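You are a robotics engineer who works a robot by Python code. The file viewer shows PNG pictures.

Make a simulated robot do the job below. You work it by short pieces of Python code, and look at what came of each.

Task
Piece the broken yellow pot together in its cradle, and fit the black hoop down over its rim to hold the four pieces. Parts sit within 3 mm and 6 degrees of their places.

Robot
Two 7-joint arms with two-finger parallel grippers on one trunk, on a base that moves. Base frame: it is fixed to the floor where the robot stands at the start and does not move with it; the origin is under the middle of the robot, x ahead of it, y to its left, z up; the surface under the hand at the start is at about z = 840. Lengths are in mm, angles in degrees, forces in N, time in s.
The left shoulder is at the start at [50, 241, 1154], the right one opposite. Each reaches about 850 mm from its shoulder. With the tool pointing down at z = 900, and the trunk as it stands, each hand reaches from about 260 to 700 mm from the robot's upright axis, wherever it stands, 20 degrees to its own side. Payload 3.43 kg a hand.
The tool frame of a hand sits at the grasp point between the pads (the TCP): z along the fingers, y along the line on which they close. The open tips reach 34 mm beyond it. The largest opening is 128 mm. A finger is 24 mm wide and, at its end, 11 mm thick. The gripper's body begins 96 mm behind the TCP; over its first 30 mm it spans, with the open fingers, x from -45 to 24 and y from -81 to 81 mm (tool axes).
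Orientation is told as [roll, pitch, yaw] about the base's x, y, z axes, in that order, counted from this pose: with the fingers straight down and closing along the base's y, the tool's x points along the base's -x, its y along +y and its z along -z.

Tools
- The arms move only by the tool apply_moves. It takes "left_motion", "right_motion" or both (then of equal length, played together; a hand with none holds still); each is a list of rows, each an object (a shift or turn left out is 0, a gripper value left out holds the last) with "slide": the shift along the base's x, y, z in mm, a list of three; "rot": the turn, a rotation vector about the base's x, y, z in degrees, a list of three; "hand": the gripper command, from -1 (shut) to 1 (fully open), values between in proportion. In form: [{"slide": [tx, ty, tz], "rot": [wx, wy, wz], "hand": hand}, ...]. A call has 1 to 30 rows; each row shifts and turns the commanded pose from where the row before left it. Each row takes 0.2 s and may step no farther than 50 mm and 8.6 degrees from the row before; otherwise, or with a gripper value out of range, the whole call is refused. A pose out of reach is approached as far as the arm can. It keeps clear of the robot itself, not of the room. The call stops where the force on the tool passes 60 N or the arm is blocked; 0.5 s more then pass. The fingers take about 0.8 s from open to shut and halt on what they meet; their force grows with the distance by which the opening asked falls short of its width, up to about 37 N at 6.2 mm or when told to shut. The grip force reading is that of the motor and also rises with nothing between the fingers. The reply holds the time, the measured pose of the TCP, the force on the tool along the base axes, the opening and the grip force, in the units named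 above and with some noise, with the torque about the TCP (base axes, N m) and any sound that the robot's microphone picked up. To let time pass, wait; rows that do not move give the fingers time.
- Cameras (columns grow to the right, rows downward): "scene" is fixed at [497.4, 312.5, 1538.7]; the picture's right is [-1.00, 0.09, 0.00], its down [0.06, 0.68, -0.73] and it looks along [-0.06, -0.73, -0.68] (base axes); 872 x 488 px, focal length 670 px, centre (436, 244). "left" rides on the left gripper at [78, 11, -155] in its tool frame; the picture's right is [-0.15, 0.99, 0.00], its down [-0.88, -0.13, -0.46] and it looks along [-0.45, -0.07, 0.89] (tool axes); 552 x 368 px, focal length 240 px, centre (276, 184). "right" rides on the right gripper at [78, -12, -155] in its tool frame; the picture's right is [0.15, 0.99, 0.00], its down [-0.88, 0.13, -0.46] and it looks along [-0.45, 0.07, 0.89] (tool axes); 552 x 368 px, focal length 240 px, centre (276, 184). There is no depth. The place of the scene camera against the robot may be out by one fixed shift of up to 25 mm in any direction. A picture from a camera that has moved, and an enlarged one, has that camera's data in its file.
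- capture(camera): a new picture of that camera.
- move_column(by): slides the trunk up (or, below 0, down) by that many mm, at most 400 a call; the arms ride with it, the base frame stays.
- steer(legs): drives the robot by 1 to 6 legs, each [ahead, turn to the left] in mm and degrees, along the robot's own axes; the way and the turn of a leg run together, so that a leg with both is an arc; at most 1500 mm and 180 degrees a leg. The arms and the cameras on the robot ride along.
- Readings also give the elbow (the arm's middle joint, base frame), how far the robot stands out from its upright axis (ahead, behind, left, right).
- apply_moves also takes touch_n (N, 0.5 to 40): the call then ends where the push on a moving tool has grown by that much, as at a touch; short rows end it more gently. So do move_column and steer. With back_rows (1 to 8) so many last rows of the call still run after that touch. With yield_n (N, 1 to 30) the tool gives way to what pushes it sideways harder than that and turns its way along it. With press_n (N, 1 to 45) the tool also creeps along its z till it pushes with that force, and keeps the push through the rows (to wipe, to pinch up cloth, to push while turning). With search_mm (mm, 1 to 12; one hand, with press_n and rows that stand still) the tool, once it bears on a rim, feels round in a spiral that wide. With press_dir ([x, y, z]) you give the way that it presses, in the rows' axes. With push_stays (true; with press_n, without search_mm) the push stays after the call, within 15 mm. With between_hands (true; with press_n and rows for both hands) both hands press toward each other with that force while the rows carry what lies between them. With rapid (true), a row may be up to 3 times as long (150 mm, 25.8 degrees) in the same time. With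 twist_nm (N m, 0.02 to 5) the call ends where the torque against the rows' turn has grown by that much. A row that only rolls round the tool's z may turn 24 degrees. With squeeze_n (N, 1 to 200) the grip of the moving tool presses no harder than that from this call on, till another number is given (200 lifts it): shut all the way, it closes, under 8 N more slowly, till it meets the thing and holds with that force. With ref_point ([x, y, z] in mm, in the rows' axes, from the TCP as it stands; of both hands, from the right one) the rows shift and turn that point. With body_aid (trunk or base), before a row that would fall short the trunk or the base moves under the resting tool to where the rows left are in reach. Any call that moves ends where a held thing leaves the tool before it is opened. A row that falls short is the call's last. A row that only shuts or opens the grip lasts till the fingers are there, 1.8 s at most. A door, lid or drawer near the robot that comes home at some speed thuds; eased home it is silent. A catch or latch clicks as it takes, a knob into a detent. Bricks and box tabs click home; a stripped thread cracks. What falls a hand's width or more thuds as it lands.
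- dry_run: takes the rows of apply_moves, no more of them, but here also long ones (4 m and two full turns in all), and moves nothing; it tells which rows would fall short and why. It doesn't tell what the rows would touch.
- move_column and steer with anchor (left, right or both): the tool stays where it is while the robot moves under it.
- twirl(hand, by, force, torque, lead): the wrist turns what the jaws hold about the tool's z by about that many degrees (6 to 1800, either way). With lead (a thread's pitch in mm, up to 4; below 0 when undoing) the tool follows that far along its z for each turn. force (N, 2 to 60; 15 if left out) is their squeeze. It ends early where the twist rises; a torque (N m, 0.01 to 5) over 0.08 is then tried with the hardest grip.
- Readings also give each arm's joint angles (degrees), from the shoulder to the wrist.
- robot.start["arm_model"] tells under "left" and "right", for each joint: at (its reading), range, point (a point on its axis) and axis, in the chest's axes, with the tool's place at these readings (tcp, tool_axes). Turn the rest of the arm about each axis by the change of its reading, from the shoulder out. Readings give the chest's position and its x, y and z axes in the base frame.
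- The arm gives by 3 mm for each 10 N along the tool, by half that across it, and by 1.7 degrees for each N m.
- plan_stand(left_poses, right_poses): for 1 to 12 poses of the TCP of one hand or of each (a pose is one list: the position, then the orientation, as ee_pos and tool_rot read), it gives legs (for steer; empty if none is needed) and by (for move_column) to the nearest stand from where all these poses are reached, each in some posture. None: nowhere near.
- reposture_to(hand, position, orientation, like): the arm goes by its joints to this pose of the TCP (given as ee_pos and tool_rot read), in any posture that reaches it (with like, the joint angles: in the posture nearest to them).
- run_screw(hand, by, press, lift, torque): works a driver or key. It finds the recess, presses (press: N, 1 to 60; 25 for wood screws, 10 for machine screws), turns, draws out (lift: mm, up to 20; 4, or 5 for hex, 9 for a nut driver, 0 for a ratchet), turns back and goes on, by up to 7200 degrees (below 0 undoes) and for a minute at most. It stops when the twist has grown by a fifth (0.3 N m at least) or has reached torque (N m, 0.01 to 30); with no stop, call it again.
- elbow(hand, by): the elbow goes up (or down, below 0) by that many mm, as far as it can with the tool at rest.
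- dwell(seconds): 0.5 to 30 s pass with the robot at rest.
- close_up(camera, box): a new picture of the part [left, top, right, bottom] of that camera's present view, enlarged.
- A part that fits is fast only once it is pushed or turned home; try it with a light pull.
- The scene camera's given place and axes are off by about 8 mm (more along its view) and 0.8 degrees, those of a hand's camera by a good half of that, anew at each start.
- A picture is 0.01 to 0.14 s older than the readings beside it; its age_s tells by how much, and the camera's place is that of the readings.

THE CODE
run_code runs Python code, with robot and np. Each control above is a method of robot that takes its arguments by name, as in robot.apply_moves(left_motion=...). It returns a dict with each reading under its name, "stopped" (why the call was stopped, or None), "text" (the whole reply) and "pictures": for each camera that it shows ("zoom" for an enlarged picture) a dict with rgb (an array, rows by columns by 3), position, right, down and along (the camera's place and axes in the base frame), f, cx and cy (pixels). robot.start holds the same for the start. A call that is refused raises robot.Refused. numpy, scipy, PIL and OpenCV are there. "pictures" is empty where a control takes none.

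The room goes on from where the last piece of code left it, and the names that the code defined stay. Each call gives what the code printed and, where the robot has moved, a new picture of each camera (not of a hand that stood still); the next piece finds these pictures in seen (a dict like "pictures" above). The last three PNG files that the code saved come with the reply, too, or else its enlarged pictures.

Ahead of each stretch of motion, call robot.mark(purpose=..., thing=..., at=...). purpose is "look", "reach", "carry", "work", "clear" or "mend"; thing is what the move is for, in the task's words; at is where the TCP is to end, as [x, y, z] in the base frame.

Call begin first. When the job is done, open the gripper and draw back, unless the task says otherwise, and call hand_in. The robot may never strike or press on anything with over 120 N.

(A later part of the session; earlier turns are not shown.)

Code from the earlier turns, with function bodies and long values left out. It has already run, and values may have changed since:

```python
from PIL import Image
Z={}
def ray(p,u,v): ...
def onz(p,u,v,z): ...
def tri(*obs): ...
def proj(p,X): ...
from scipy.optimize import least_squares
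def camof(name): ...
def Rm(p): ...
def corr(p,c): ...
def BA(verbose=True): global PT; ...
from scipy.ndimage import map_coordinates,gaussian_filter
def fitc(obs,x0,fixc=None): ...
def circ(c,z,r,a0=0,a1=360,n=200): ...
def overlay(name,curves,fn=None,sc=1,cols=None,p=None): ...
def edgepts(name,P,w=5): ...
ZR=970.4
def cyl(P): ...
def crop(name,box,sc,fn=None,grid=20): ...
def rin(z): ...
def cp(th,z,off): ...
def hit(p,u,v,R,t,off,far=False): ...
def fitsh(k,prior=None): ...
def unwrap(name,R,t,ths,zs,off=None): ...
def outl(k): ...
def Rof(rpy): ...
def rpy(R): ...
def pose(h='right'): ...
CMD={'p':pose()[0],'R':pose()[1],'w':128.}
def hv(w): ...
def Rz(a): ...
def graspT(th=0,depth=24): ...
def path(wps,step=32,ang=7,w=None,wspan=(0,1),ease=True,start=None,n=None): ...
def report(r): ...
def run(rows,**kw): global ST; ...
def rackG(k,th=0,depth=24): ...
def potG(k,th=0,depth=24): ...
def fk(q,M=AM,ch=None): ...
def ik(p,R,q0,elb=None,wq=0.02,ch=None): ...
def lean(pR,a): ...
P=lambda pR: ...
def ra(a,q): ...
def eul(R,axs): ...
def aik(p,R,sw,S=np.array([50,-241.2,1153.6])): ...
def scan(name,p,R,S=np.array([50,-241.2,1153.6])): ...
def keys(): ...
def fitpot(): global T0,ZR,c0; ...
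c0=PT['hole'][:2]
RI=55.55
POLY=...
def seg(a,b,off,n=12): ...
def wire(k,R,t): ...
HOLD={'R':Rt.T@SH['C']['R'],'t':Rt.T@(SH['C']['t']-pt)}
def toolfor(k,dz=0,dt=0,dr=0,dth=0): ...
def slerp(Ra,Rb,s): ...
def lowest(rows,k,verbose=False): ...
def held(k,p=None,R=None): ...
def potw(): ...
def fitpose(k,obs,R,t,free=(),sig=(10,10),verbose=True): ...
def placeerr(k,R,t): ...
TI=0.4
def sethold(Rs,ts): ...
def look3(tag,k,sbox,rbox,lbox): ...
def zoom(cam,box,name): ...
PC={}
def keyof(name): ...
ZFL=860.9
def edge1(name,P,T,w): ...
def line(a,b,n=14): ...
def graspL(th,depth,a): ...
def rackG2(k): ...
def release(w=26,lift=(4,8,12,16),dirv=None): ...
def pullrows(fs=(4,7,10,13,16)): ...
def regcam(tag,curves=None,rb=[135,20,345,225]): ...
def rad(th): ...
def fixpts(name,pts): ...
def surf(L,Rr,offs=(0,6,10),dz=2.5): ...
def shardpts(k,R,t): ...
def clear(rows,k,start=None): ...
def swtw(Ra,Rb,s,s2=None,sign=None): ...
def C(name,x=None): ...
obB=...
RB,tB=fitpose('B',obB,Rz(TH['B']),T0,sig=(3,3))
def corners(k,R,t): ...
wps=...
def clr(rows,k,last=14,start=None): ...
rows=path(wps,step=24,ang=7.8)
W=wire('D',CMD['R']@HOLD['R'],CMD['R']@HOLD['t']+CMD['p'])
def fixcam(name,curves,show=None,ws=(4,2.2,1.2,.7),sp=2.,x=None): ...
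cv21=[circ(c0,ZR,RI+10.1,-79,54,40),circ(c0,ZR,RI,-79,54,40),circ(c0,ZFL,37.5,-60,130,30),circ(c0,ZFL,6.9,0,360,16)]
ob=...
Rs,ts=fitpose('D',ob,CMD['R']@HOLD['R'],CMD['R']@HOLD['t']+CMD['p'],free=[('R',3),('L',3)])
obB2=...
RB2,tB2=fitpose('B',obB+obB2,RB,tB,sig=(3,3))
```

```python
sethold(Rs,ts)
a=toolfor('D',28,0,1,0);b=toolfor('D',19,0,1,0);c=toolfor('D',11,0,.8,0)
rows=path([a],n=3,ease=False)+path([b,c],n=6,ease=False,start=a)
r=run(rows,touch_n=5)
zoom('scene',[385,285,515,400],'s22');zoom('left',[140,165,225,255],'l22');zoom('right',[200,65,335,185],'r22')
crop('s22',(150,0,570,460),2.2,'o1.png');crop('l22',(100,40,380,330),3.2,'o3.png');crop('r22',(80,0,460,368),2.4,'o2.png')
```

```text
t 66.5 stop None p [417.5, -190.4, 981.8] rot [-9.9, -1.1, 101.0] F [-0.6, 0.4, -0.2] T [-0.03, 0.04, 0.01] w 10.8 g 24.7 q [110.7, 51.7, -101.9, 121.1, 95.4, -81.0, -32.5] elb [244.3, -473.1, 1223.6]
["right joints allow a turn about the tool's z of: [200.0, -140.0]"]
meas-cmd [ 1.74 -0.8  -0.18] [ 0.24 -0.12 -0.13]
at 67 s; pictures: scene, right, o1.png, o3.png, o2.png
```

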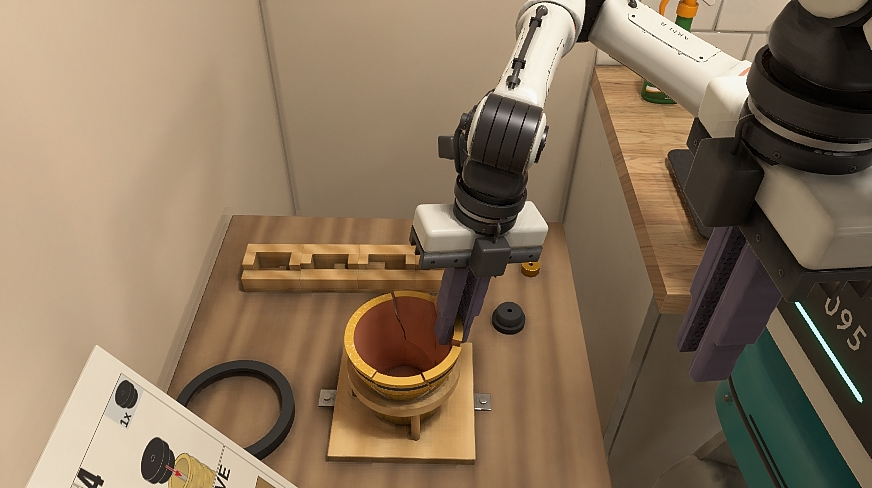

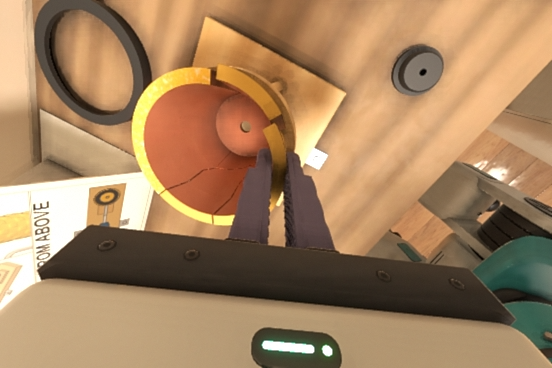

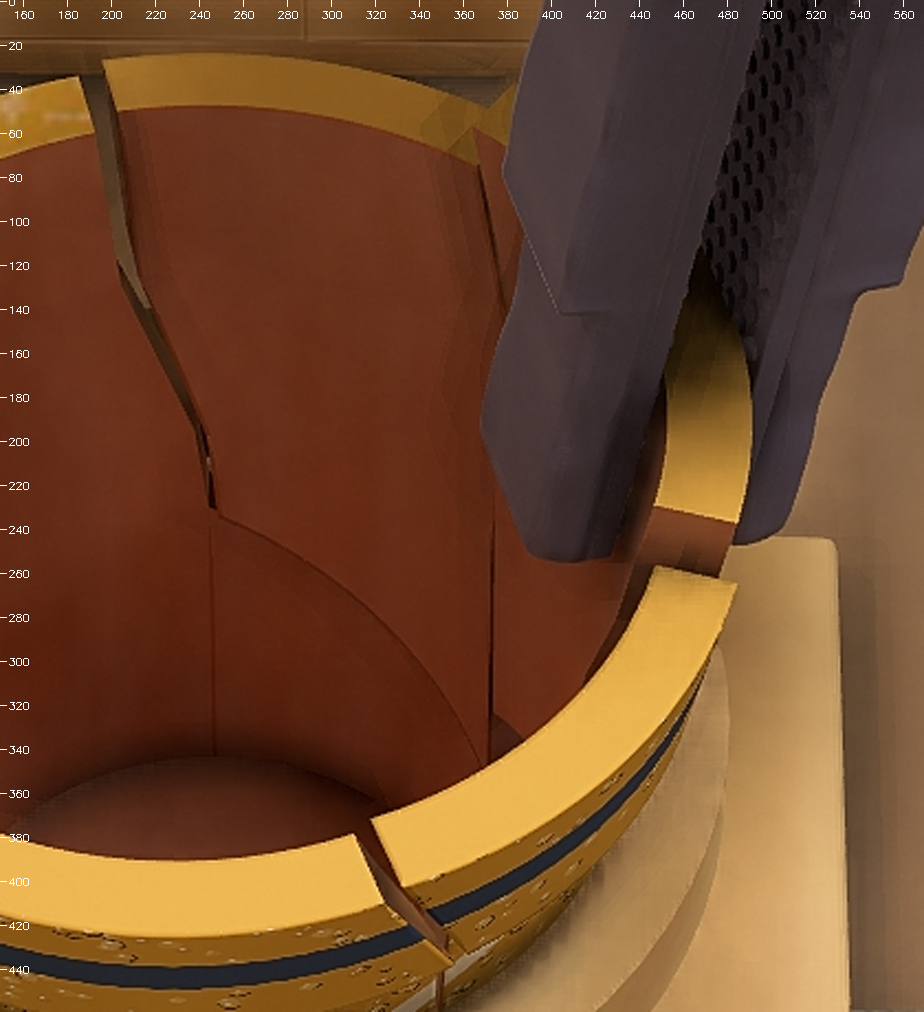

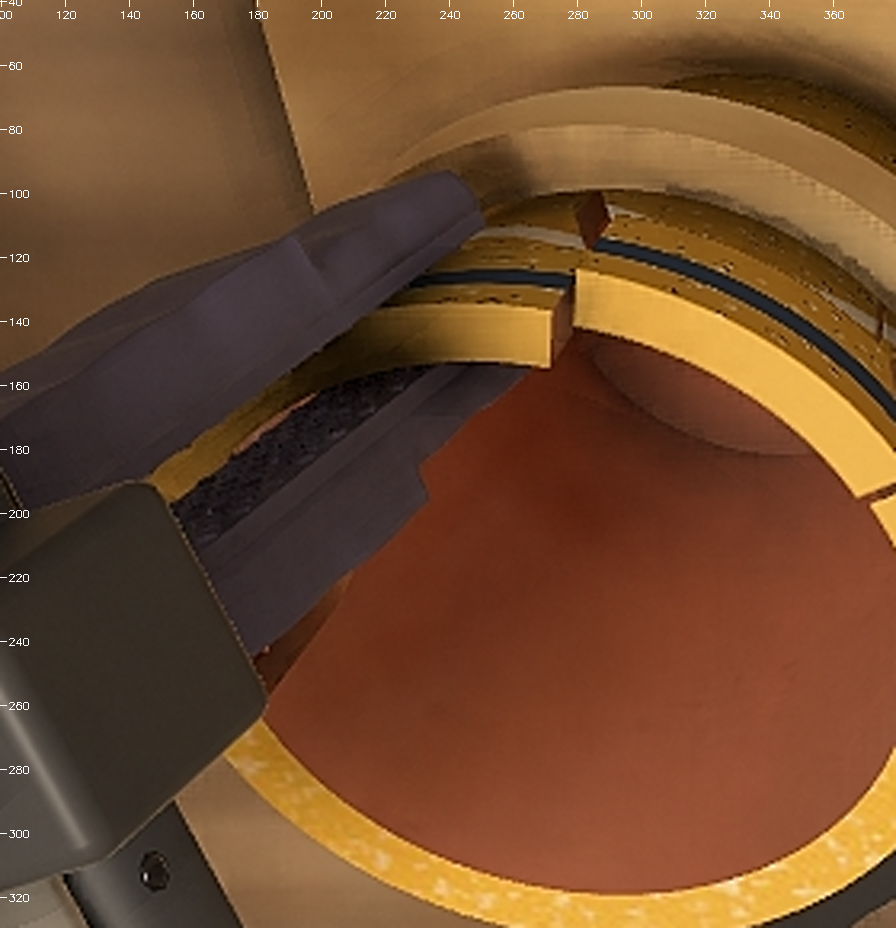

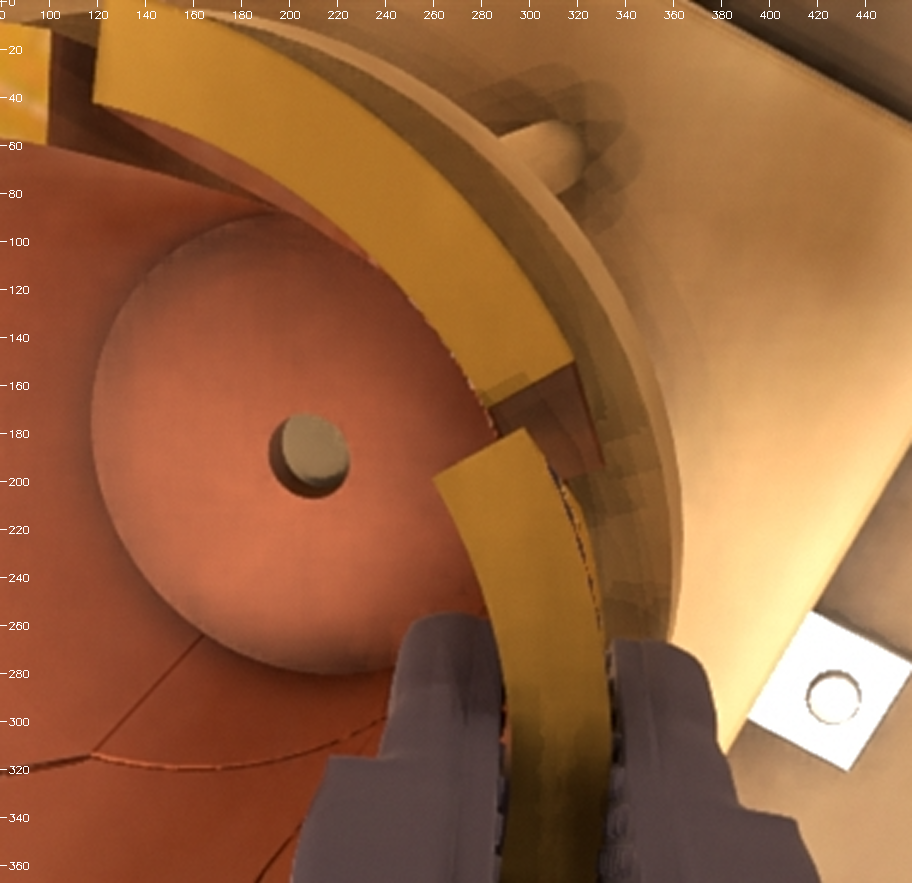

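```python
zoom('right',[120,20,350,235],'r22p');fixcam('r22p',cv21,x=PC[keyof('r21p')])
ob=[('r22',299,177,'R',0,10),('r22',259,199,'R',0,TI),('s22',484,237,'L',0,10),('s22',446,229,'L',0,TI),('s22',364,56,'R',0,TI),('s22',373,324,'R',3,TI),('l22',272,136,'L',0,10),('l22',271.5,154.5,'L',0,TI)]
Rs,ts=fitpose('D',ob,CMD['R']@HOLD['R'],CMD['R']@HOLD['t']+CMD['p'],sig=(3,.4));placeerr('D',Rs,ts)
sethold(Rs,ts)
b=toolfor('D',6,0,.6,0);c=toolfor('D',-3,0,.3,0)
rows=path([b],n=3,ease=False)+path([c],n=7,ease=False,start=b)
print('goal',toolfor('D')[0])
r=run(rows,touch_n=7)
zoom('scene',[385,285,515,400],'s23');zoom('left',[140,165,225,255],'l23');zoom('right',[190,55,335,185],'r23')
crop('s23',(150,0,570,460),2.2,'o1.png');crop('l23',(100,40,380,330),3.2,'o3.png');crop('r23',(80,0,460,368),2.4,'o2.png')
```

```text
r22p cam fix [ 2.02 -0.22 -0.35 -0.23  0.01  0.  ] n 125 med res 0.13905260317550783
d [ 0.03  0.48 -0.12  0.1  -0.06 -0.08] res mm [[-0.5, 0.3], [0.3, -0.2], [-0.2, 0.1], [0.3, 0.1], [0.0, 0.5], [-0.0, -0.2], [-0.2, 0.6], [-0.2, -0.2]]
rot err (radial,tang,z) [-0.08  0.08 -0.08]
   mid r,t,z [ 0.63 -0.51 10.88]
   L0 r,t,z [ 0.78 -0.01 10.94]
   L3 r,t,z [ 0.71 -0.34 10.92]
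   R0 r,t,z [ 0.35 -0.79 10.84]
   R3 r,t,z [ 0.47 -0.66 10.88]
goal [ 416.55 -189.88  971.11]
t 69.3 stop stopped in row 10 (right hand): the force on the tool changed by as much as was asked; the commanded pose now lies on the row's line, as far along as the tool got p [416.6, -189.6, 971.4] rot [-9.9, -1.1, 101.0] F [-0.3, -0.5, 0.7] T [0.01, -0.02, -0.02] w 10.8 g 24.4 q [109.2, 51.8, -102.4, 121.4, 93.6, -80.0, -32.1] elb [249.4, -472.3, 1219.4]
["right joints allow a turn about the tool's z of: [200.0, -140.0]", "stopped in row 10 (right hand): the force on the tool changed by as much as was asked; the commanded pose now lies on the row's line, as far along as the tool got"]
meas-cmd [0.35 0.33 3.29] [ 0.34 -0.18 -0.2 ]
at 69 s; pictures: scene, right, o1.png, o3.png, o2.png
```

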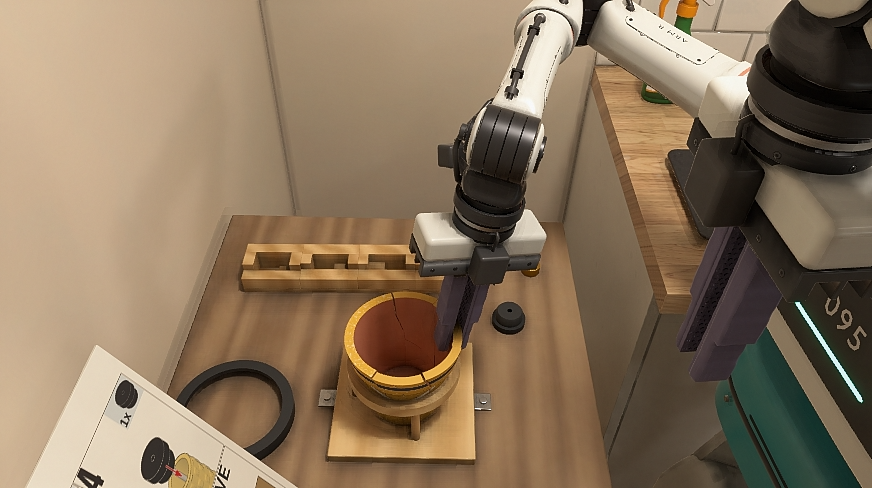

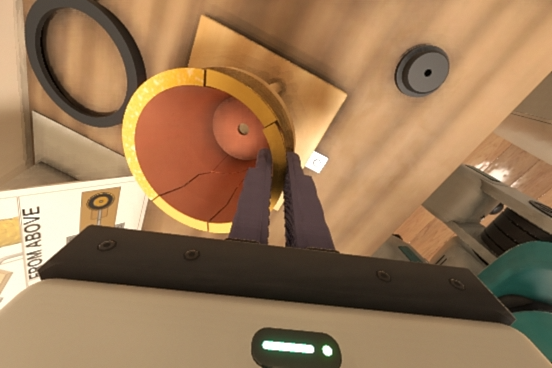

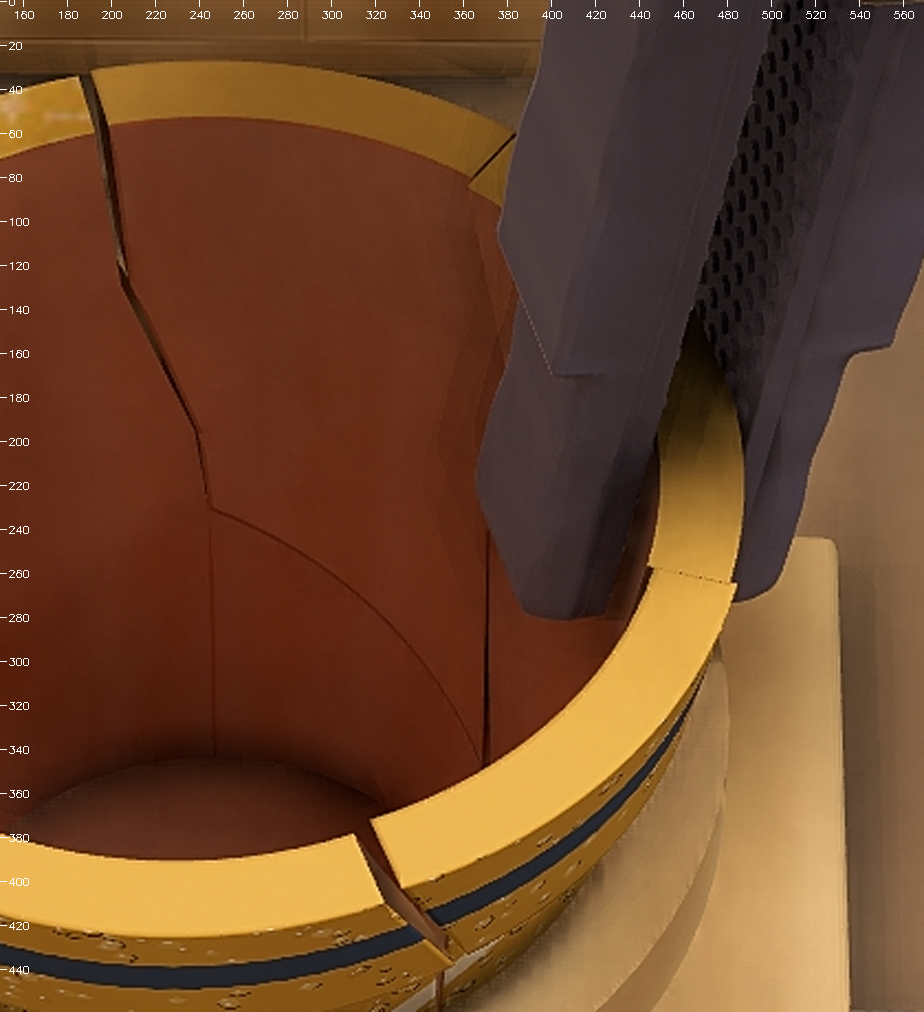

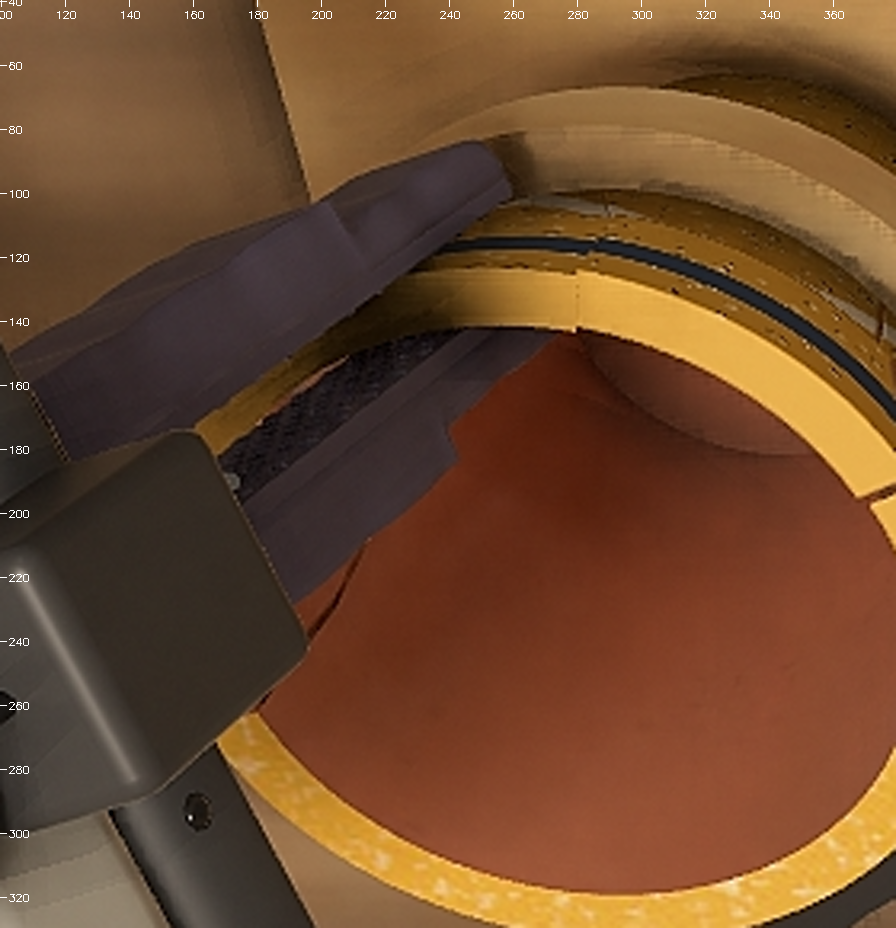

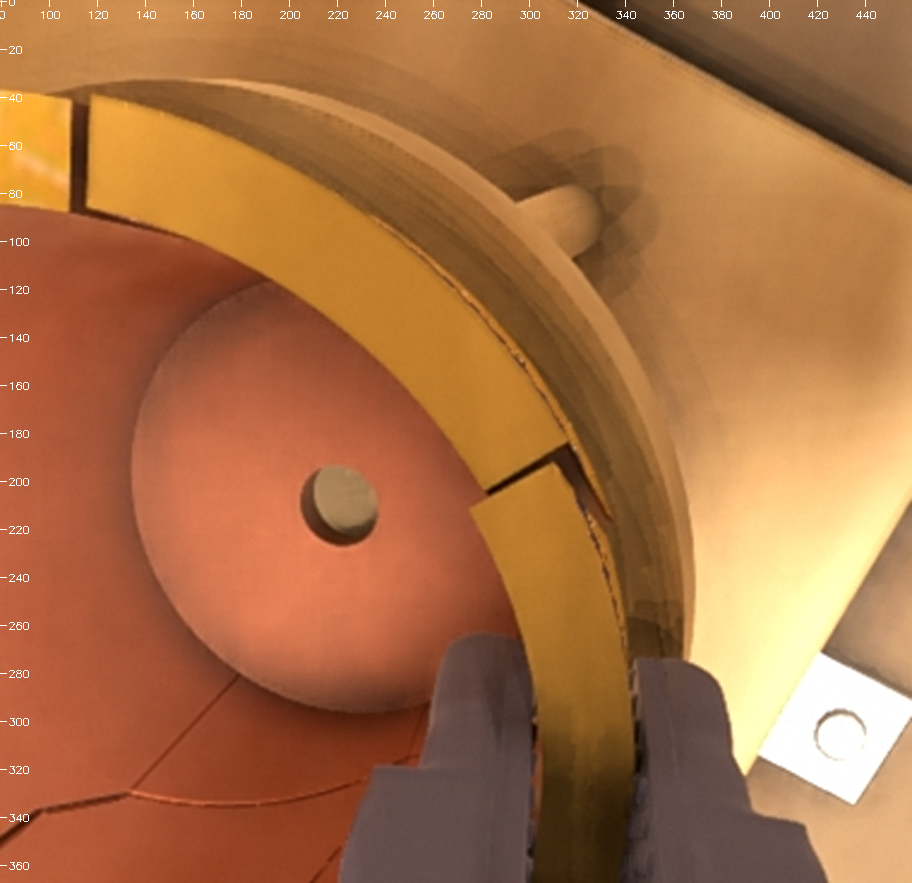

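```python
zoom('right',[20,0,155,135],'r23h');zoom('right',[120,20,350,245],'r23p');fixcam('r23p',cv21,x=PC[keyof('r22p')])
zoom('scene',[170,345,305,425],'s23h');zoom('scene',[215,385,330,465],'s23h2')
def gam(a,g=.5): return (255*(a/255.)**g).astype(np.uint8)
Image.fromarray(gam(Z['s23h']['rgb'])).save('o1.png')
crop(gam(Z['r3_h']['rgb']),(120,20,430,350),3,'o2.png');crop(gam(Z['r23h']['rgb']),(90,0,450,368),2.6,'o3.png')
```

```text
r23p cam fix [ 1.17 -1.21 -0.9  -0.16  0.06 -0.01] n 124 med res 0.1333507119320186
at 69 s; pictures: o1.png, o2.png, o3.png
```

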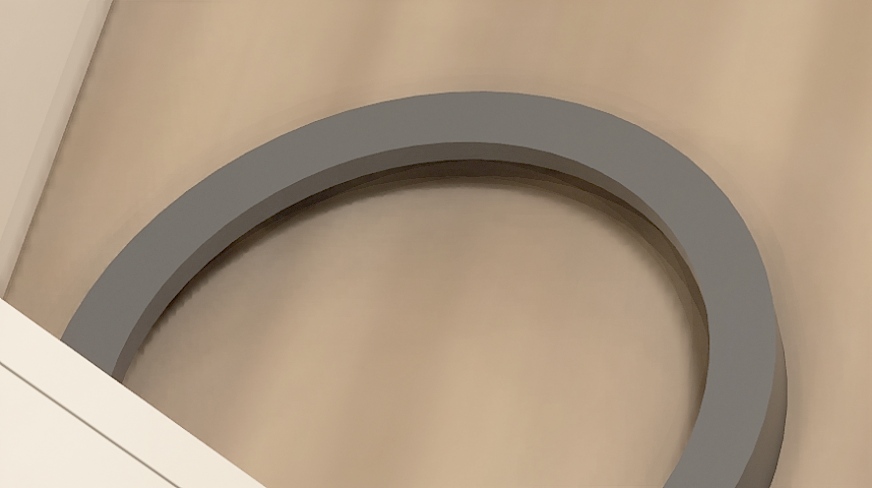

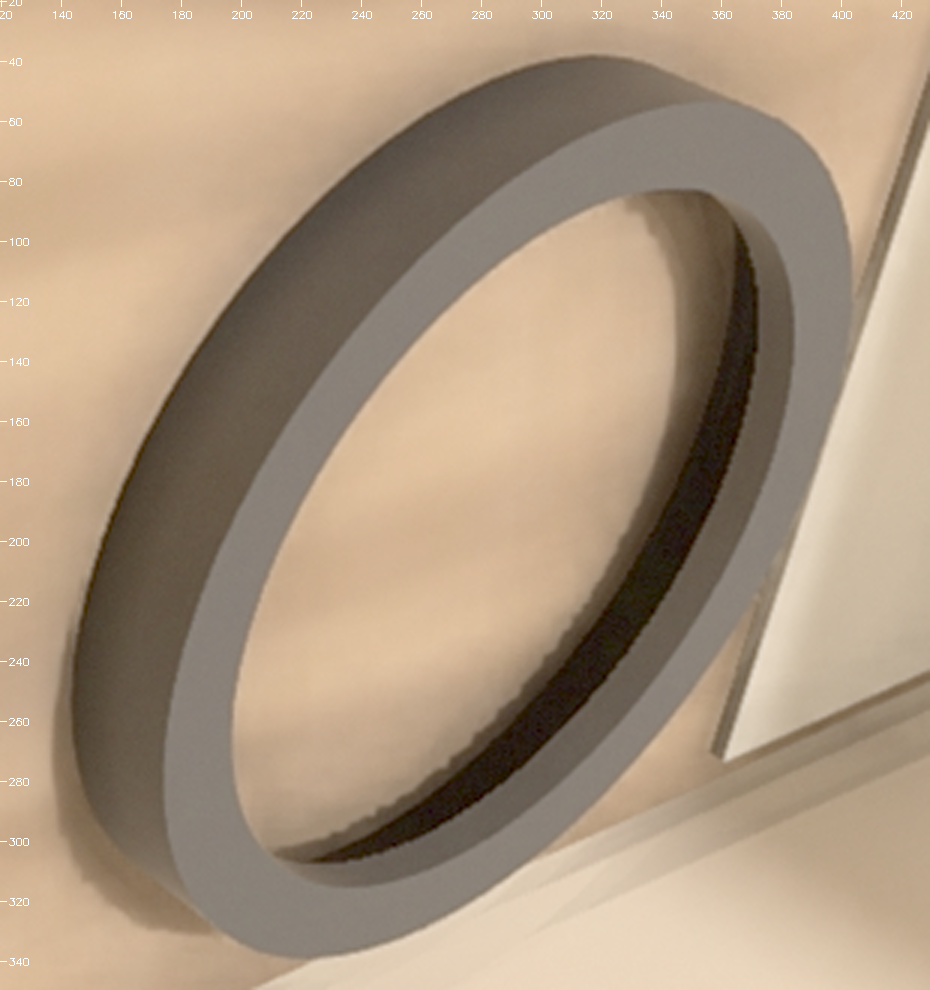

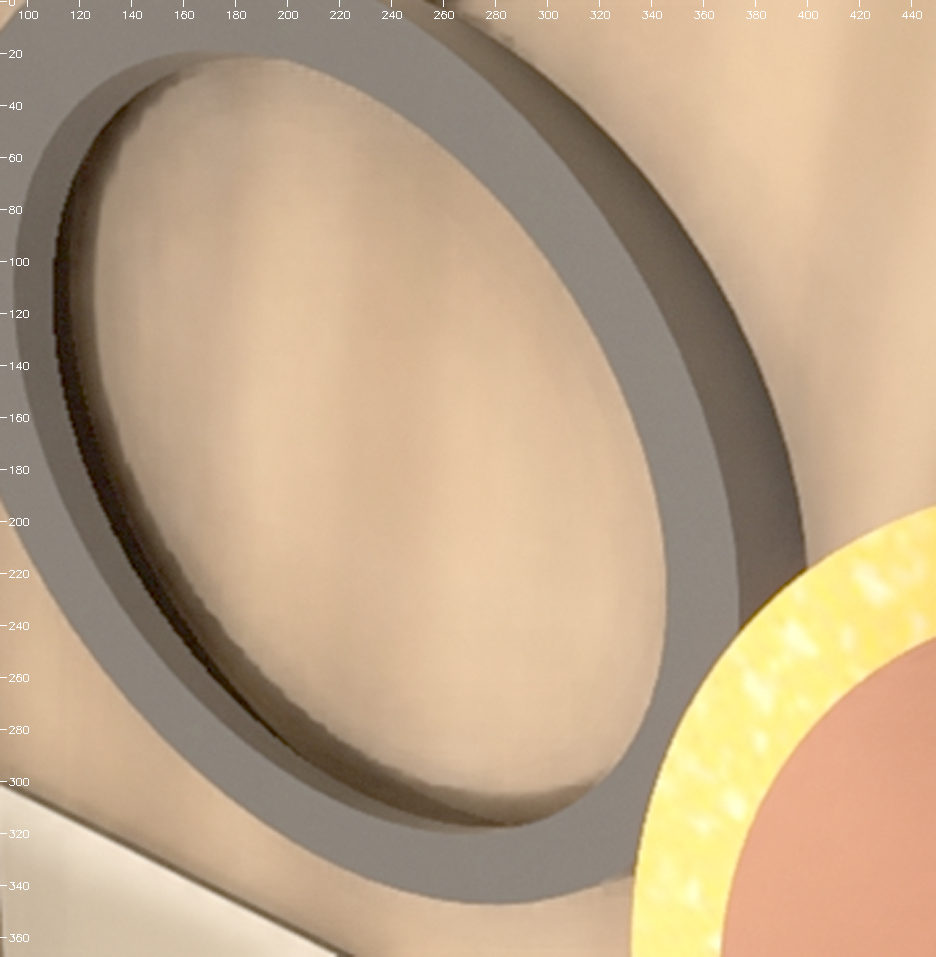

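```python
xo,f=fitc([('s23h',[(480,91),(61,341),(779,350),(200,189),(700,165)]),('s_hoop',[(487,400)]),('r3_h',[(222,339),(174,280),(358,53),(403,115),(262,105),(330,274)]),('r23h',[(280,347),(373,232),(330,92),(150,282)])],[686,-176,858,71]);print(xo,f)
xi,f=fitc([('s23h',[(470,142),(709,340),(112,375),(250,194)]),('s_hoop',[(450,379)]),('r3_h',[(197,262),(237,315),(384,132),(347,83),(262,124)]),('r23h',[(95,110),(172,19),(345,228),(272,320)])],[686,-176,858,58]);print(xi,f)
def hoopfit(names,z,r,c):
    for w in (4,2):
        o=[(a,edgepts(a,circ(c,z,r,0,355,60),w)) for a in names]
        def res(x):
            return np.array([np.hypot(*(onz(C(a),u,v,x[2])[:2]-x[:2]))-x[3] for a,pts in o for u,v in pts])/.25
        s=least_squares(res,[*c,z,r],loss='cauchy');c,z,r=s.x[:2],s.x[2],s.x[3]
    print(s.x,np.median(abs(s.fun))*.25);return s.x
for ns in (['s23h','r23h','r21h'],['s_hoop','r3_h','r8_h'],['s_hoop','l_pot'],['s_hoop','s23h','r3_h','r8_h','r2_h','r23h','r21h','l_pot']):
    a=hoopfit(ns,xi[2],xi[3],xi[:2]);b=hoopfit(ns,xo[2],xo[3],xo[:2])
```

```text
[ 685.56 -173.11  856.65   71.71] [ 0.1  1.1 -0.1 -0.6 -0.1  0.4 -0.2 -0.5  0.5 -0.1 -0.9 -0.1 -0.5 -0.   1.2 -0.1]
[ 685.97 -173.35  856.34   59.09] [-0.4 -1.   0.5  3.4  0.2 -1.5 -0.9  0.5 -0.2  2.  -1.1 -0.9 -0.3 -0.2]
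[ 685.31 -173.27  856.52   58.59] 0.10450358301520168
[ 685.47 -173.19  856.33   71.67] 0.10389117513880564
[ 686.46 -172.7   857.57   58.77] 0.12042019797414483
[ 685.7  -172.53  856.57   71.76] 0.13254151074653464
[ 686.31 -173.64  854.91   58.78] 0.17604806148655783
[ 686.29 -173.51  855.06   71.82] 0.17563451199816882
[ 684.78 -173.4   857.12   58.49] 0.18300070896447806
[ 684.82 -173.36  857.08   71.5 ] 0.15450211724422047
at 69 s; pictures: none, as the robot has not moved
```

```python
def localc(a):
    zt=856.5
    o=edgepts(a,circ([685.5,-173.2],zt,71.7,0,355,60),4);i=edgepts(a,circ([685.5,-173.2],zt,58.6,0,355,60),4)
    f=lambda x:np.array([np.hypot(*(onz(C(a),u,v,zt)[:2]-x[:2]))-r*x[2] for r,P in ((71.7,o),(58.6,i)) for u,v in P])/.25
    return least_squares(f,[685.5,-173.2,1],loss='cauchy').x
def prof(a,c,th,zs,r):
    P=np.stack([np.full_like(zs,c[0]+r*np.cos(np.radians(th))),np.full_like(zs,c[1]+r*np.sin(np.radians(th))),zs],1);uv=proj(C(a),P)
    return map_coordinates(Z[a]['rgb'].astype(float).mean(2),[uv[:,1],uv[:,0]],order=1)
zs=np.arange(859,832,-.25)
for a in ['r3_h','r8_h','r2_h','r23h','r21h','s23h']:
    c=localc(a);d=c[:2]-C(a)['position'][:2];th=np.degrees(np.arctan2(d[1],d[0]));dist=np.linalg.norm(d)
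    far=np.mean([prof(a,c,th+k,zs,58.6*c[2]) for k in (-6,-3,0,3,6)],0);near=np.mean([prof(a,c,th+180+k,zs,71.7*c[2]) for k in (-6,-3,0,3,6)],0)
    print(a,c,'tan elev far',(C(a)['position'][2]-850)/(dist+58.6));print(' far ',dict(zip(zs[::2].tolist(),far[::2].round().astype(int).tolist())))
    print(' near edge z',zs[:-2][np.argmax(near[2:]-near[:-2])]-.25)
print('card top corner',tri((C('scene0'),97,346),(C('r3'),548,135)))
zoom('left',[195,205,420,275],'l23c')
```

```text
r3_h [ 685.76 -172.44    1.  ] tan elev far 0.45827200393296336
 far  {859.0: 68, 858.5: 68, 858.0: 68, 857.5: 69, 857.0: 67, 856.5: 51, 856.0: 36, 855.5: 35, 855.0: 36, 854.5: 36, 854.0: 35, 853.5: 35, 853.0: 35, 852.5: 35, 852.0: 35, 851.5: 36, 851.0: 36, 850.5: 23, 850.0: 6, 849.5: 3, 849.0: 4, 848.5: 4, 848.0: 4, 847.5: 4, 847.0: 4, 846.5: 4, 846.0: 4, 845.5: 4, 845.0: 4, 844.5: 4, 844.0: 3, 843.5: 7, 843.0: 15, 842.5: 19, 842.0: 21, 841.5: 25, 841.0: 29, 840.5: 38, 840.0: 60, 839.5: 79, 839.0: 88, 838.5: 94, 838.0: 99, 837.5: 103, 837.0: 107, 836.5: 111, 836.0: 113, 835.5: 116, 835.0: 117, 834.5: 119, 834.0: 121, 833.5: 122, 833.0: 122, 832.5: 123}
 near edge z 838.75
r8_h [ 687.18 -171.09    1.01] tan elev far 0.5530476710419117
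 far  {859.0: 69, 858.5: 69, 858.0: 69, 857.5: 70, 857.0: 65, 856.5: 51, 856.0: 36, 855.5: 34, 855.0: 35, 854.5: 35, 854.0: 35, 853.5: 35, 853.0: 34, 852.5: 35, 852.0: 34, 851.5: 36, 851.0: 34, 850.5: 24, 850.0: 8, 849.5: 3, 849.0: 3, 848.5: 4, 848.0: 3, 847.5: 4, 847.0: 4, 846.5: 4, 846.0: 4, 845.5: 4, 845.0: 4, 844.5: 7, 844.0: 12, 843.5: 15, 843.0: 17, 842.5: 20, 842.0: 23, 841.5: 26, 841.0: 29, 840.5: 34, 840.0: 47, 839.5: 63, 839.0: 76, 838.5: 84, 838.0: 90, 837.5: 93, 837.0: 96, 836.5: 99, 836.0: 103, 835.5: 106, 835.0: 108, 834.5: 110, 834.0: 112, 833.5: 113, 833.0: 115, 832.5: 116}
 near edge z 838.75
r2_h [ 687.31 -171.8     1.  ] tan elev far 0.5351236617714824
 far  {859.0: 59, 858.5: 59, 858.0: 58, 857.5: 60, 857.0: 59, 856.5: 44, 856.0: 31, 855.5: 30, 855.0: 31, 854.5: 31, 854.0: 31, 853.5: 30, 853.0: 30, 852.5: 31, 852.0: 31, 851.5: 31, 851.0: 32, 850.5: 22, 850.0: 5, 849.5: 3, 849.0: 3, 848.5: 3, 848.0: 3, 847.5: 3, 847.0: 3, 846.5: 3, 846.0: 3, 845.5: 3, 845.0: 3, 844.5: 3, 844.0: 7, 843.5: 12, 843.0: 13, 842.5: 15, 842.0: 18, 841.5: 21, 841.0: 24, 840.5: 30, 840.0: 49, 839.5: 70, 839.0: 80, 838.5: 84, 838.0: 87, 837.5: 91, 837.0: 94, 836.5: 97, 836.0: 100, 835.5: 102, 835.0: 104, 834.5: 105, 834.0: 106, 833.5: 108, 833.0: 109, 832.5: 109}
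 near edge z 838.75
r23h [ 685.31 -173.23    1.  ] tan elev far 0.8089449349697782
 far  {859.0: 69, 858.5: 69, 858.0: 69, 857.5: 69, 857.0: 67, 856.5: 52, 856.0: 39, 855.5: 38, 855.0: 39, 854.5: 39, 854.0: 38, 853.5: 38, 853.0: 38, 852.5: 39, 852.0: 38, 851.5: 38, 851.0: 39, 850.5: 24, 850.0: 6, 849.5: 3, 849.0: 4, 848.5: 4, 848.0: 4, 847.5: 4, 847.0: 5, 846.5: 8, 846.0: 9, 845.5: 10, 845.0: 14, 844.5: 18, 844.0: 22, 843.5: 27, 843.0: 36, 842.5: 50, 842.0: 65, 841.5: 74, 841.0: 77, 840.5: 78, 840.0: 81, 839.5: 83, 839.0: 86, 838.5: 88, 838.0: 90, 837.5: 92, 837.0: 94, 836.5: 96, 836.0: 98, 835.5: 100, 835.0: 102, 834.5: 104, 834.0: 105, 833.5: 106, 833.0: 107, 832.5: 109}
 near edge z 838.75
r21h [ 685.32 -173.29    1.  ] tan elev far 0.9313131033896804
 far  {859.0: 64, 858.5: 64, 858.0: 64, 857.5: 65, 857.0: 63, 856.5: 49, 856.0: 37, 855.5: 36, 855.0: 36, 854.5: 36, 854.0: 36, 853.5: 36, 853.0: 35, 852.5: 35, 852.0: 35, 851.5: 36, 851.0: 35, 850.5: 21, 850.0: 6, 849.5: 3, 849.0: 4, 848.5: 4, 848.0: 7, 847.5: 10, 847.0: 12, 846.5: 12, 846.0: 13, 845.5: 14, 845.0: 18, 844.5: 22, 844.0: 27, 843.5: 35, 843.0: 49, 842.5: 62, 842.0: 69, 841.5: 71, 841.0: 73, 840.5: 74, 840.0: 76, 839.5: 77, 839.0: 79, 838.5: 81, 838.0: 82, 837.5: 84, 837.0: 87, 836.5: 89, 836.0: 91, 835.5: 92, 835.0: 94, 834.5: 95, 834.0: 97, 833.5: 98, 833.0: 99, 832.5: 101}
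 near edge z 838.75
s23h [ 686.69 -173.4     1.  ] tan elev far 1.2363074495449902
 far  {859.0: 52, 858.5: 52, 858.0: 52, 857.5: 52, 857.0: 54, 856.5: 30, 856.0: 26, 855.5: 27, 855.0: 27, 854.5: 27, 854.0: 27, 853.5: 27, 853.0: 27, 852.5: 27, 852.0: 27, 851.5: 27, 851.0: 28, 850.5: 14, 850.0: 6, 849.5: 7, 849.0: 7, 848.5: 6, 848.0: 7, 847.5: 9, 847.0: 11, 846.5: 13, 846.0: 13, 845.5: 14, 845.0: 16, 844.5: 19, 844.0: 24, 843.5: 32, 843.0: 45, 842.5: 56, 842.0: 63, 841.5: 67, 841.0: 69, 840.5: 70, 840.0: 72, 839.5: 75, 839.0: 76, 838.5: 77, 838.0: 79, 837.5: 80, 837.0: 81, 836.5: 82, 836.0: 83, 835.5: 85, 835.0: 86, 834.5: 86, 834.0: 88, 833.5: 88, 833.0: 89, 832.5: 89}
 near edge z 858.75
card top corner (array([ 635.37,  -56.28, 1045.34]), [121.8, 121.8])
at 69 s; pictures: l23c.png
```

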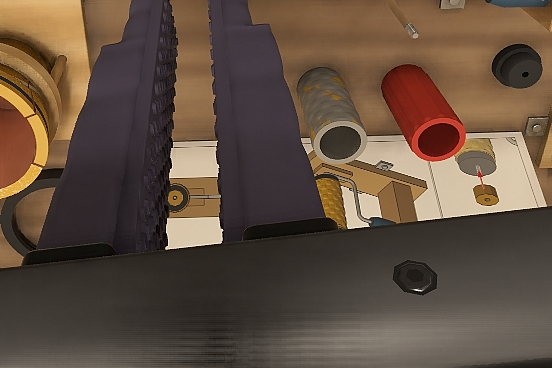

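```python
robot.mark(purpose='clear',thing='fourth piece of the yellow pot',at=(CMD['p']-CMD['R'][:,2]*50).round().tolist())
r=release(26,(4,9,16,19))
zoom('right',[130,30,340,235],'r24p')
print('card base corners',onz(C('r8_c'),372,2,838.7),onz(C('r8_c'),190,344,838.7))
print('card top',tri((C('scene0'),97,346),(C('r1'),513,144)),tri((C('scene0'),97,346),(C('r14'),490,151)))
HCn=np.array([685.5,-173.2]);ZH=856.5;THH=215.;DH=7.5
Rh=Rof([0,0,THH-90]);gh=np.r_[HCn,ZH-DH+34]+rad(THH)*(71.7+57.4)/2
Rc=CMD['R'];pre=gh+[0,0,38]
rows=path([(np.array([470,-196,1030.]),slerp(Rc,Rh,.3)),(np.array([570,-206,1022.]),slerp(Rc,Rh,.8)),(np.array([622,-210,975.]),Rh),(pre,Rh)],w=36,wspan=(.3,.7),step=34)
print(gh,len(rows),robot.dry_run(right_motion=rows+path([(gh,Rh),(gh+[0,0,140],Rh)],start=(pre,Rh),n=8))['text'])
p=CMD['p'].copy()
for row in rows: p=p+row['slide'];print(p)
```

```text
t 71.0 stop None p [408.5, -192.7, 1019.2] rot [-10.0, -1.2, 101.0] F [-0.4, -0.4, 0.4] T [0.0, 0.0, 0.01] w 25.8 g 0.1 q [113.7, 52.6, -98.0, 120.9, 100.1, -85.6, -33.3] elb [237.3, -477.2, 1236.8]
["right joints allow a turn about the tool's z of: [220.0, -140.0]"]
meas-cmd [-0.17 -0.63  0.52] [ 0.12 -0.08 -0.  ]
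card base corners [593.25 -51.91 838.7 ] [786.44 -73.57 838.7 ]
card top (array([ 623.02,  -44.79, 1072.14]), [119.1, 119.1]) (array([ 714.31, -225.63,  870.92]), [134.1, 134.1])
[ 632.62 -210.22  883.  ] 11 every row is in reach
[ 419.41 -192.63 1021.7 ]
[ 442.46 -194.03 1027.16]
[ 473.35 -196.26 1029.99]
[ 505.56 -199.31 1028.97]
[ 537.78 -202.79 1026.41]
[ 567.15 -205.75 1022.49]
[ 594.73 -208.07 1009.4 ]
[ 617.54 -209.79  984.01]
[ 627.75 -210.13  956.96]
[ 632.05 -210.21  933.05]
[ 632.62 -210.22  921.  ]
at 71 s; pictures: scene, right, r24p.png
```

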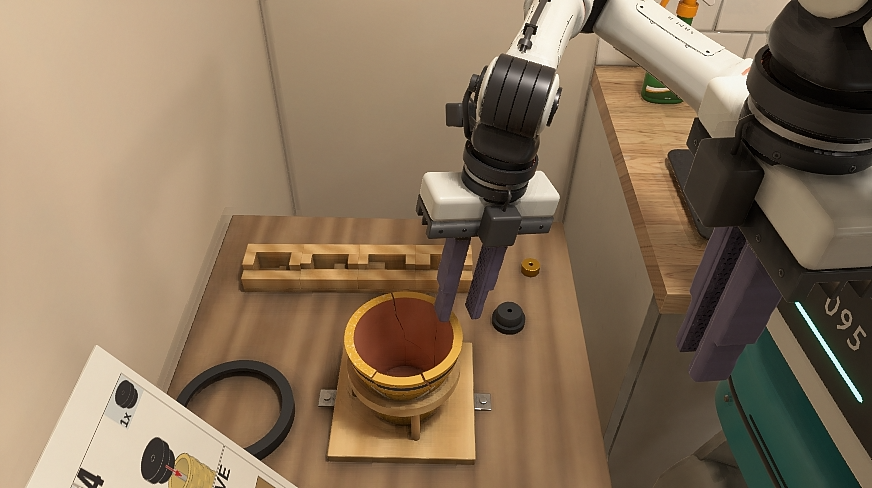

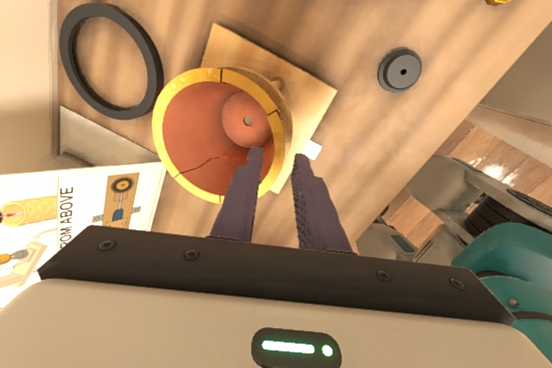

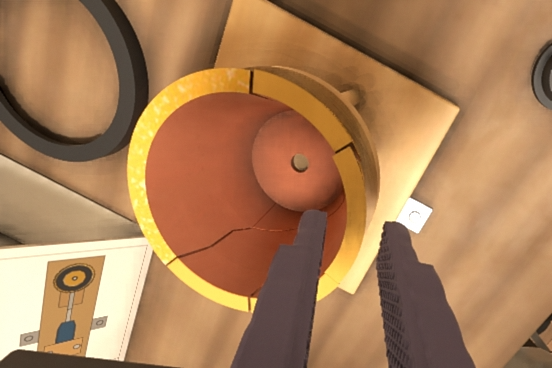

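```python
robot.mark(purpose='reach',thing='black hoop',at=gh.round().tolist())
r=run(rows)
zoom('scene',[335,285,475,405],'s25');zoom('left',[140,165,225,255],'l25');zoom('right',[130,60,330,240],'r25');zoom('scene',[195,300,335,440],'s25h')
hc=[circ(HCn,ZH,71.7),circ(HCn,ZH,58.6)]
overlay('r25',hc,'o1.png',sc=2);overlay('s25',[circ(c0,ZR,65.6),circ(c0,ZR,68.7)],'o2.png');overlay('l25',[circ(c0,ZR,65.6),circ(c0,ZR,68.7)],'o3.png',sc=2)
```

```text
t 73.6 stop None p [632.0, -209.7, 921.2] rot [0.1, 0.1, 125.1] F [-0.4, -0.4, 0.3] T [0.05, -0.01, 0.0] w 35.7 g 0.0 q [94.0, 17.4, -101.0, 42.4, 99.8, -86.4, -100.7] elb [351.0, -316.2, 1173.0]
["right joints allow a turn about the tool's z of: [270.0, -70.0]"]
meas-cmd [-0.62  0.52  0.2 ] [-0.14  0.02  0.1 ]
at 74 s; pictures: scene, right, o1.png, o2.png, o3.png
```

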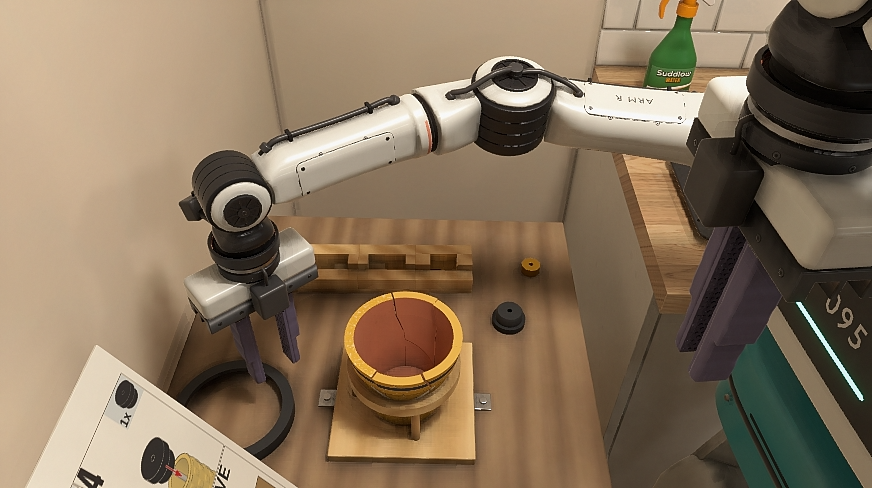

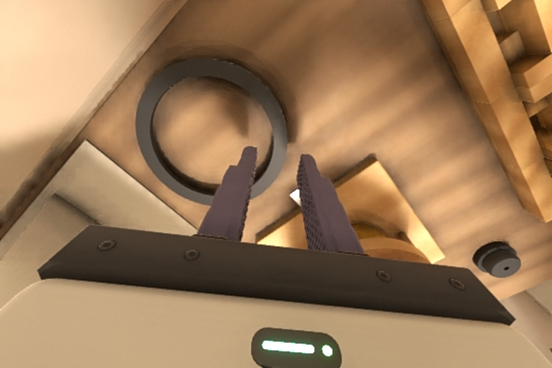

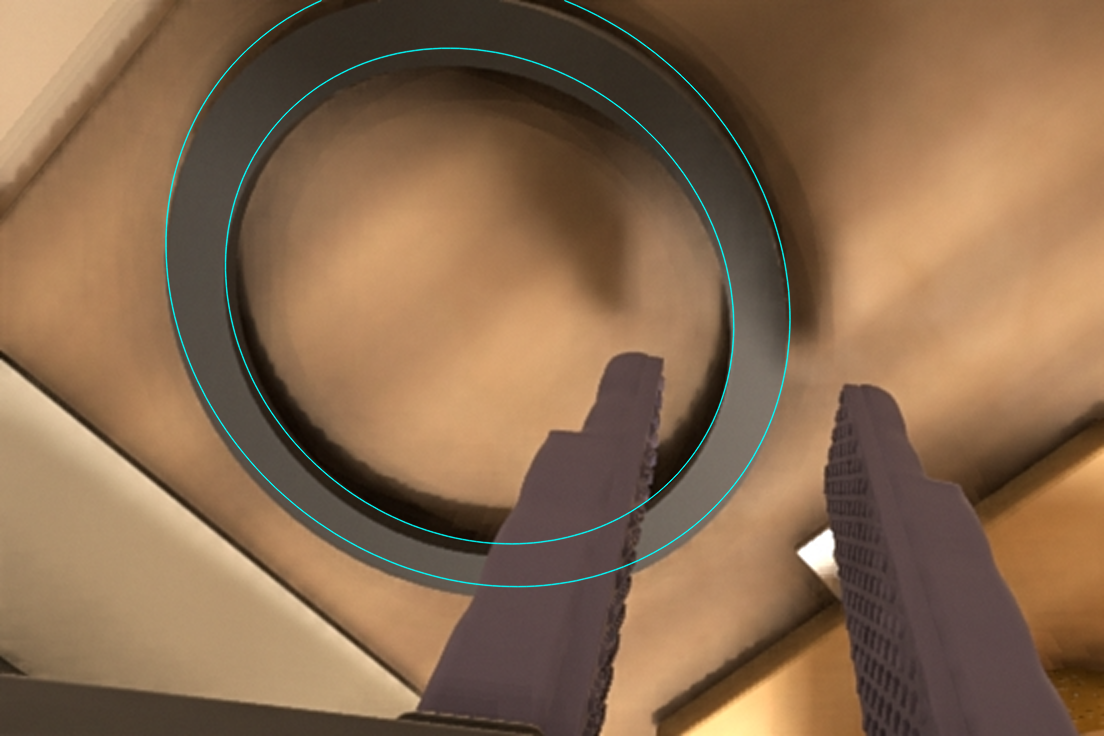

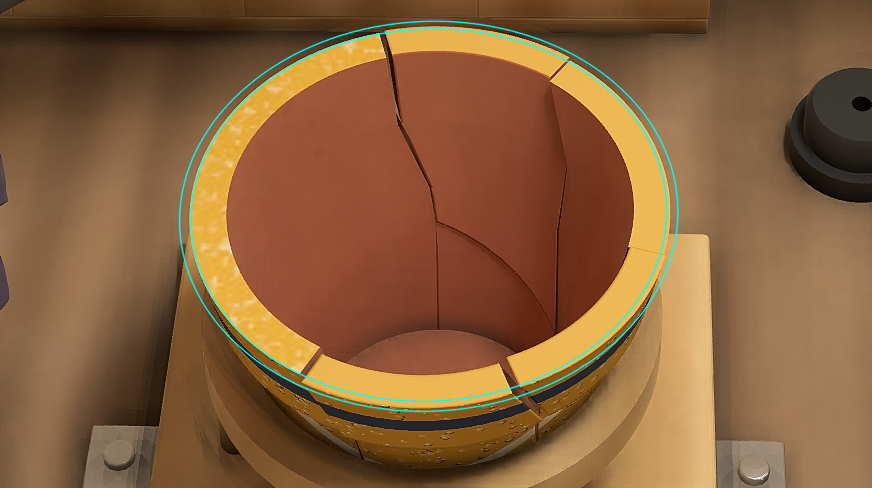

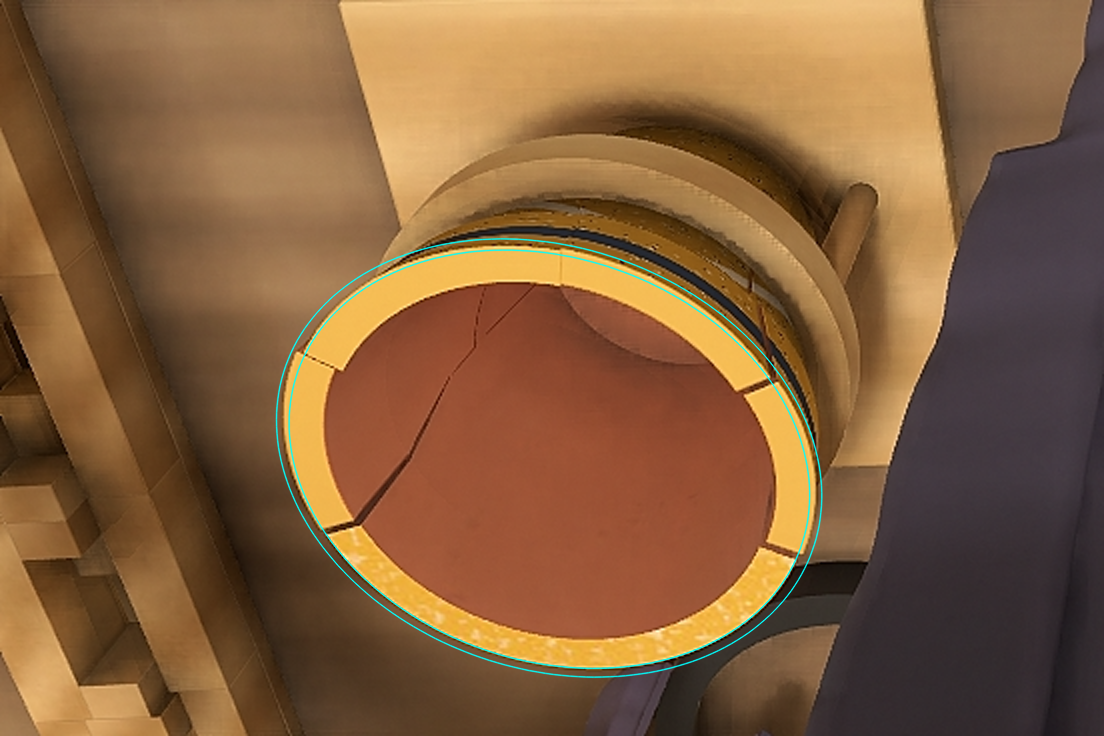

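```python
zoom('right',[125,45,325,215],'r25h');fixcam('r25h',[circ(HCn,ZH,71.7,0,355,70),circ(HCn,ZH,58.6,0,355,70)],'o1.png',sp=3)
zoom('scene',[225,325,335,400],'s25f');zoom('right',[280,140,340,200],'r25f')
p,R=pose();tips=[p+R@[sx*11.9,sy*(17.85+1.2),34] for sy in (1,-1) for sx in (1,-1)]
print(proj(C('s25f'),tips),proj(C('r25f'),tips))
crop('s25f',(150,100,650,420),2,'o2.png');crop('r25f',(150,40,400,300),3,'o3.png')
```

```text
r25h cam fix [ 1.74 -2.34 -0.53 -0.36 -0.02 -0.01] n 106 med res 0.06953676311149397
[[472.8  169.18]
 [539.32 246.63]
 [296.5  273.69]
 [361.68 354.59]] [[238.82  91.28]
 [206.84 244.63]
 [-35.68  53.32]
 [-54.09 210.34]]
at 74 s; pictures: r25f.png, o2.png, o3.png
```

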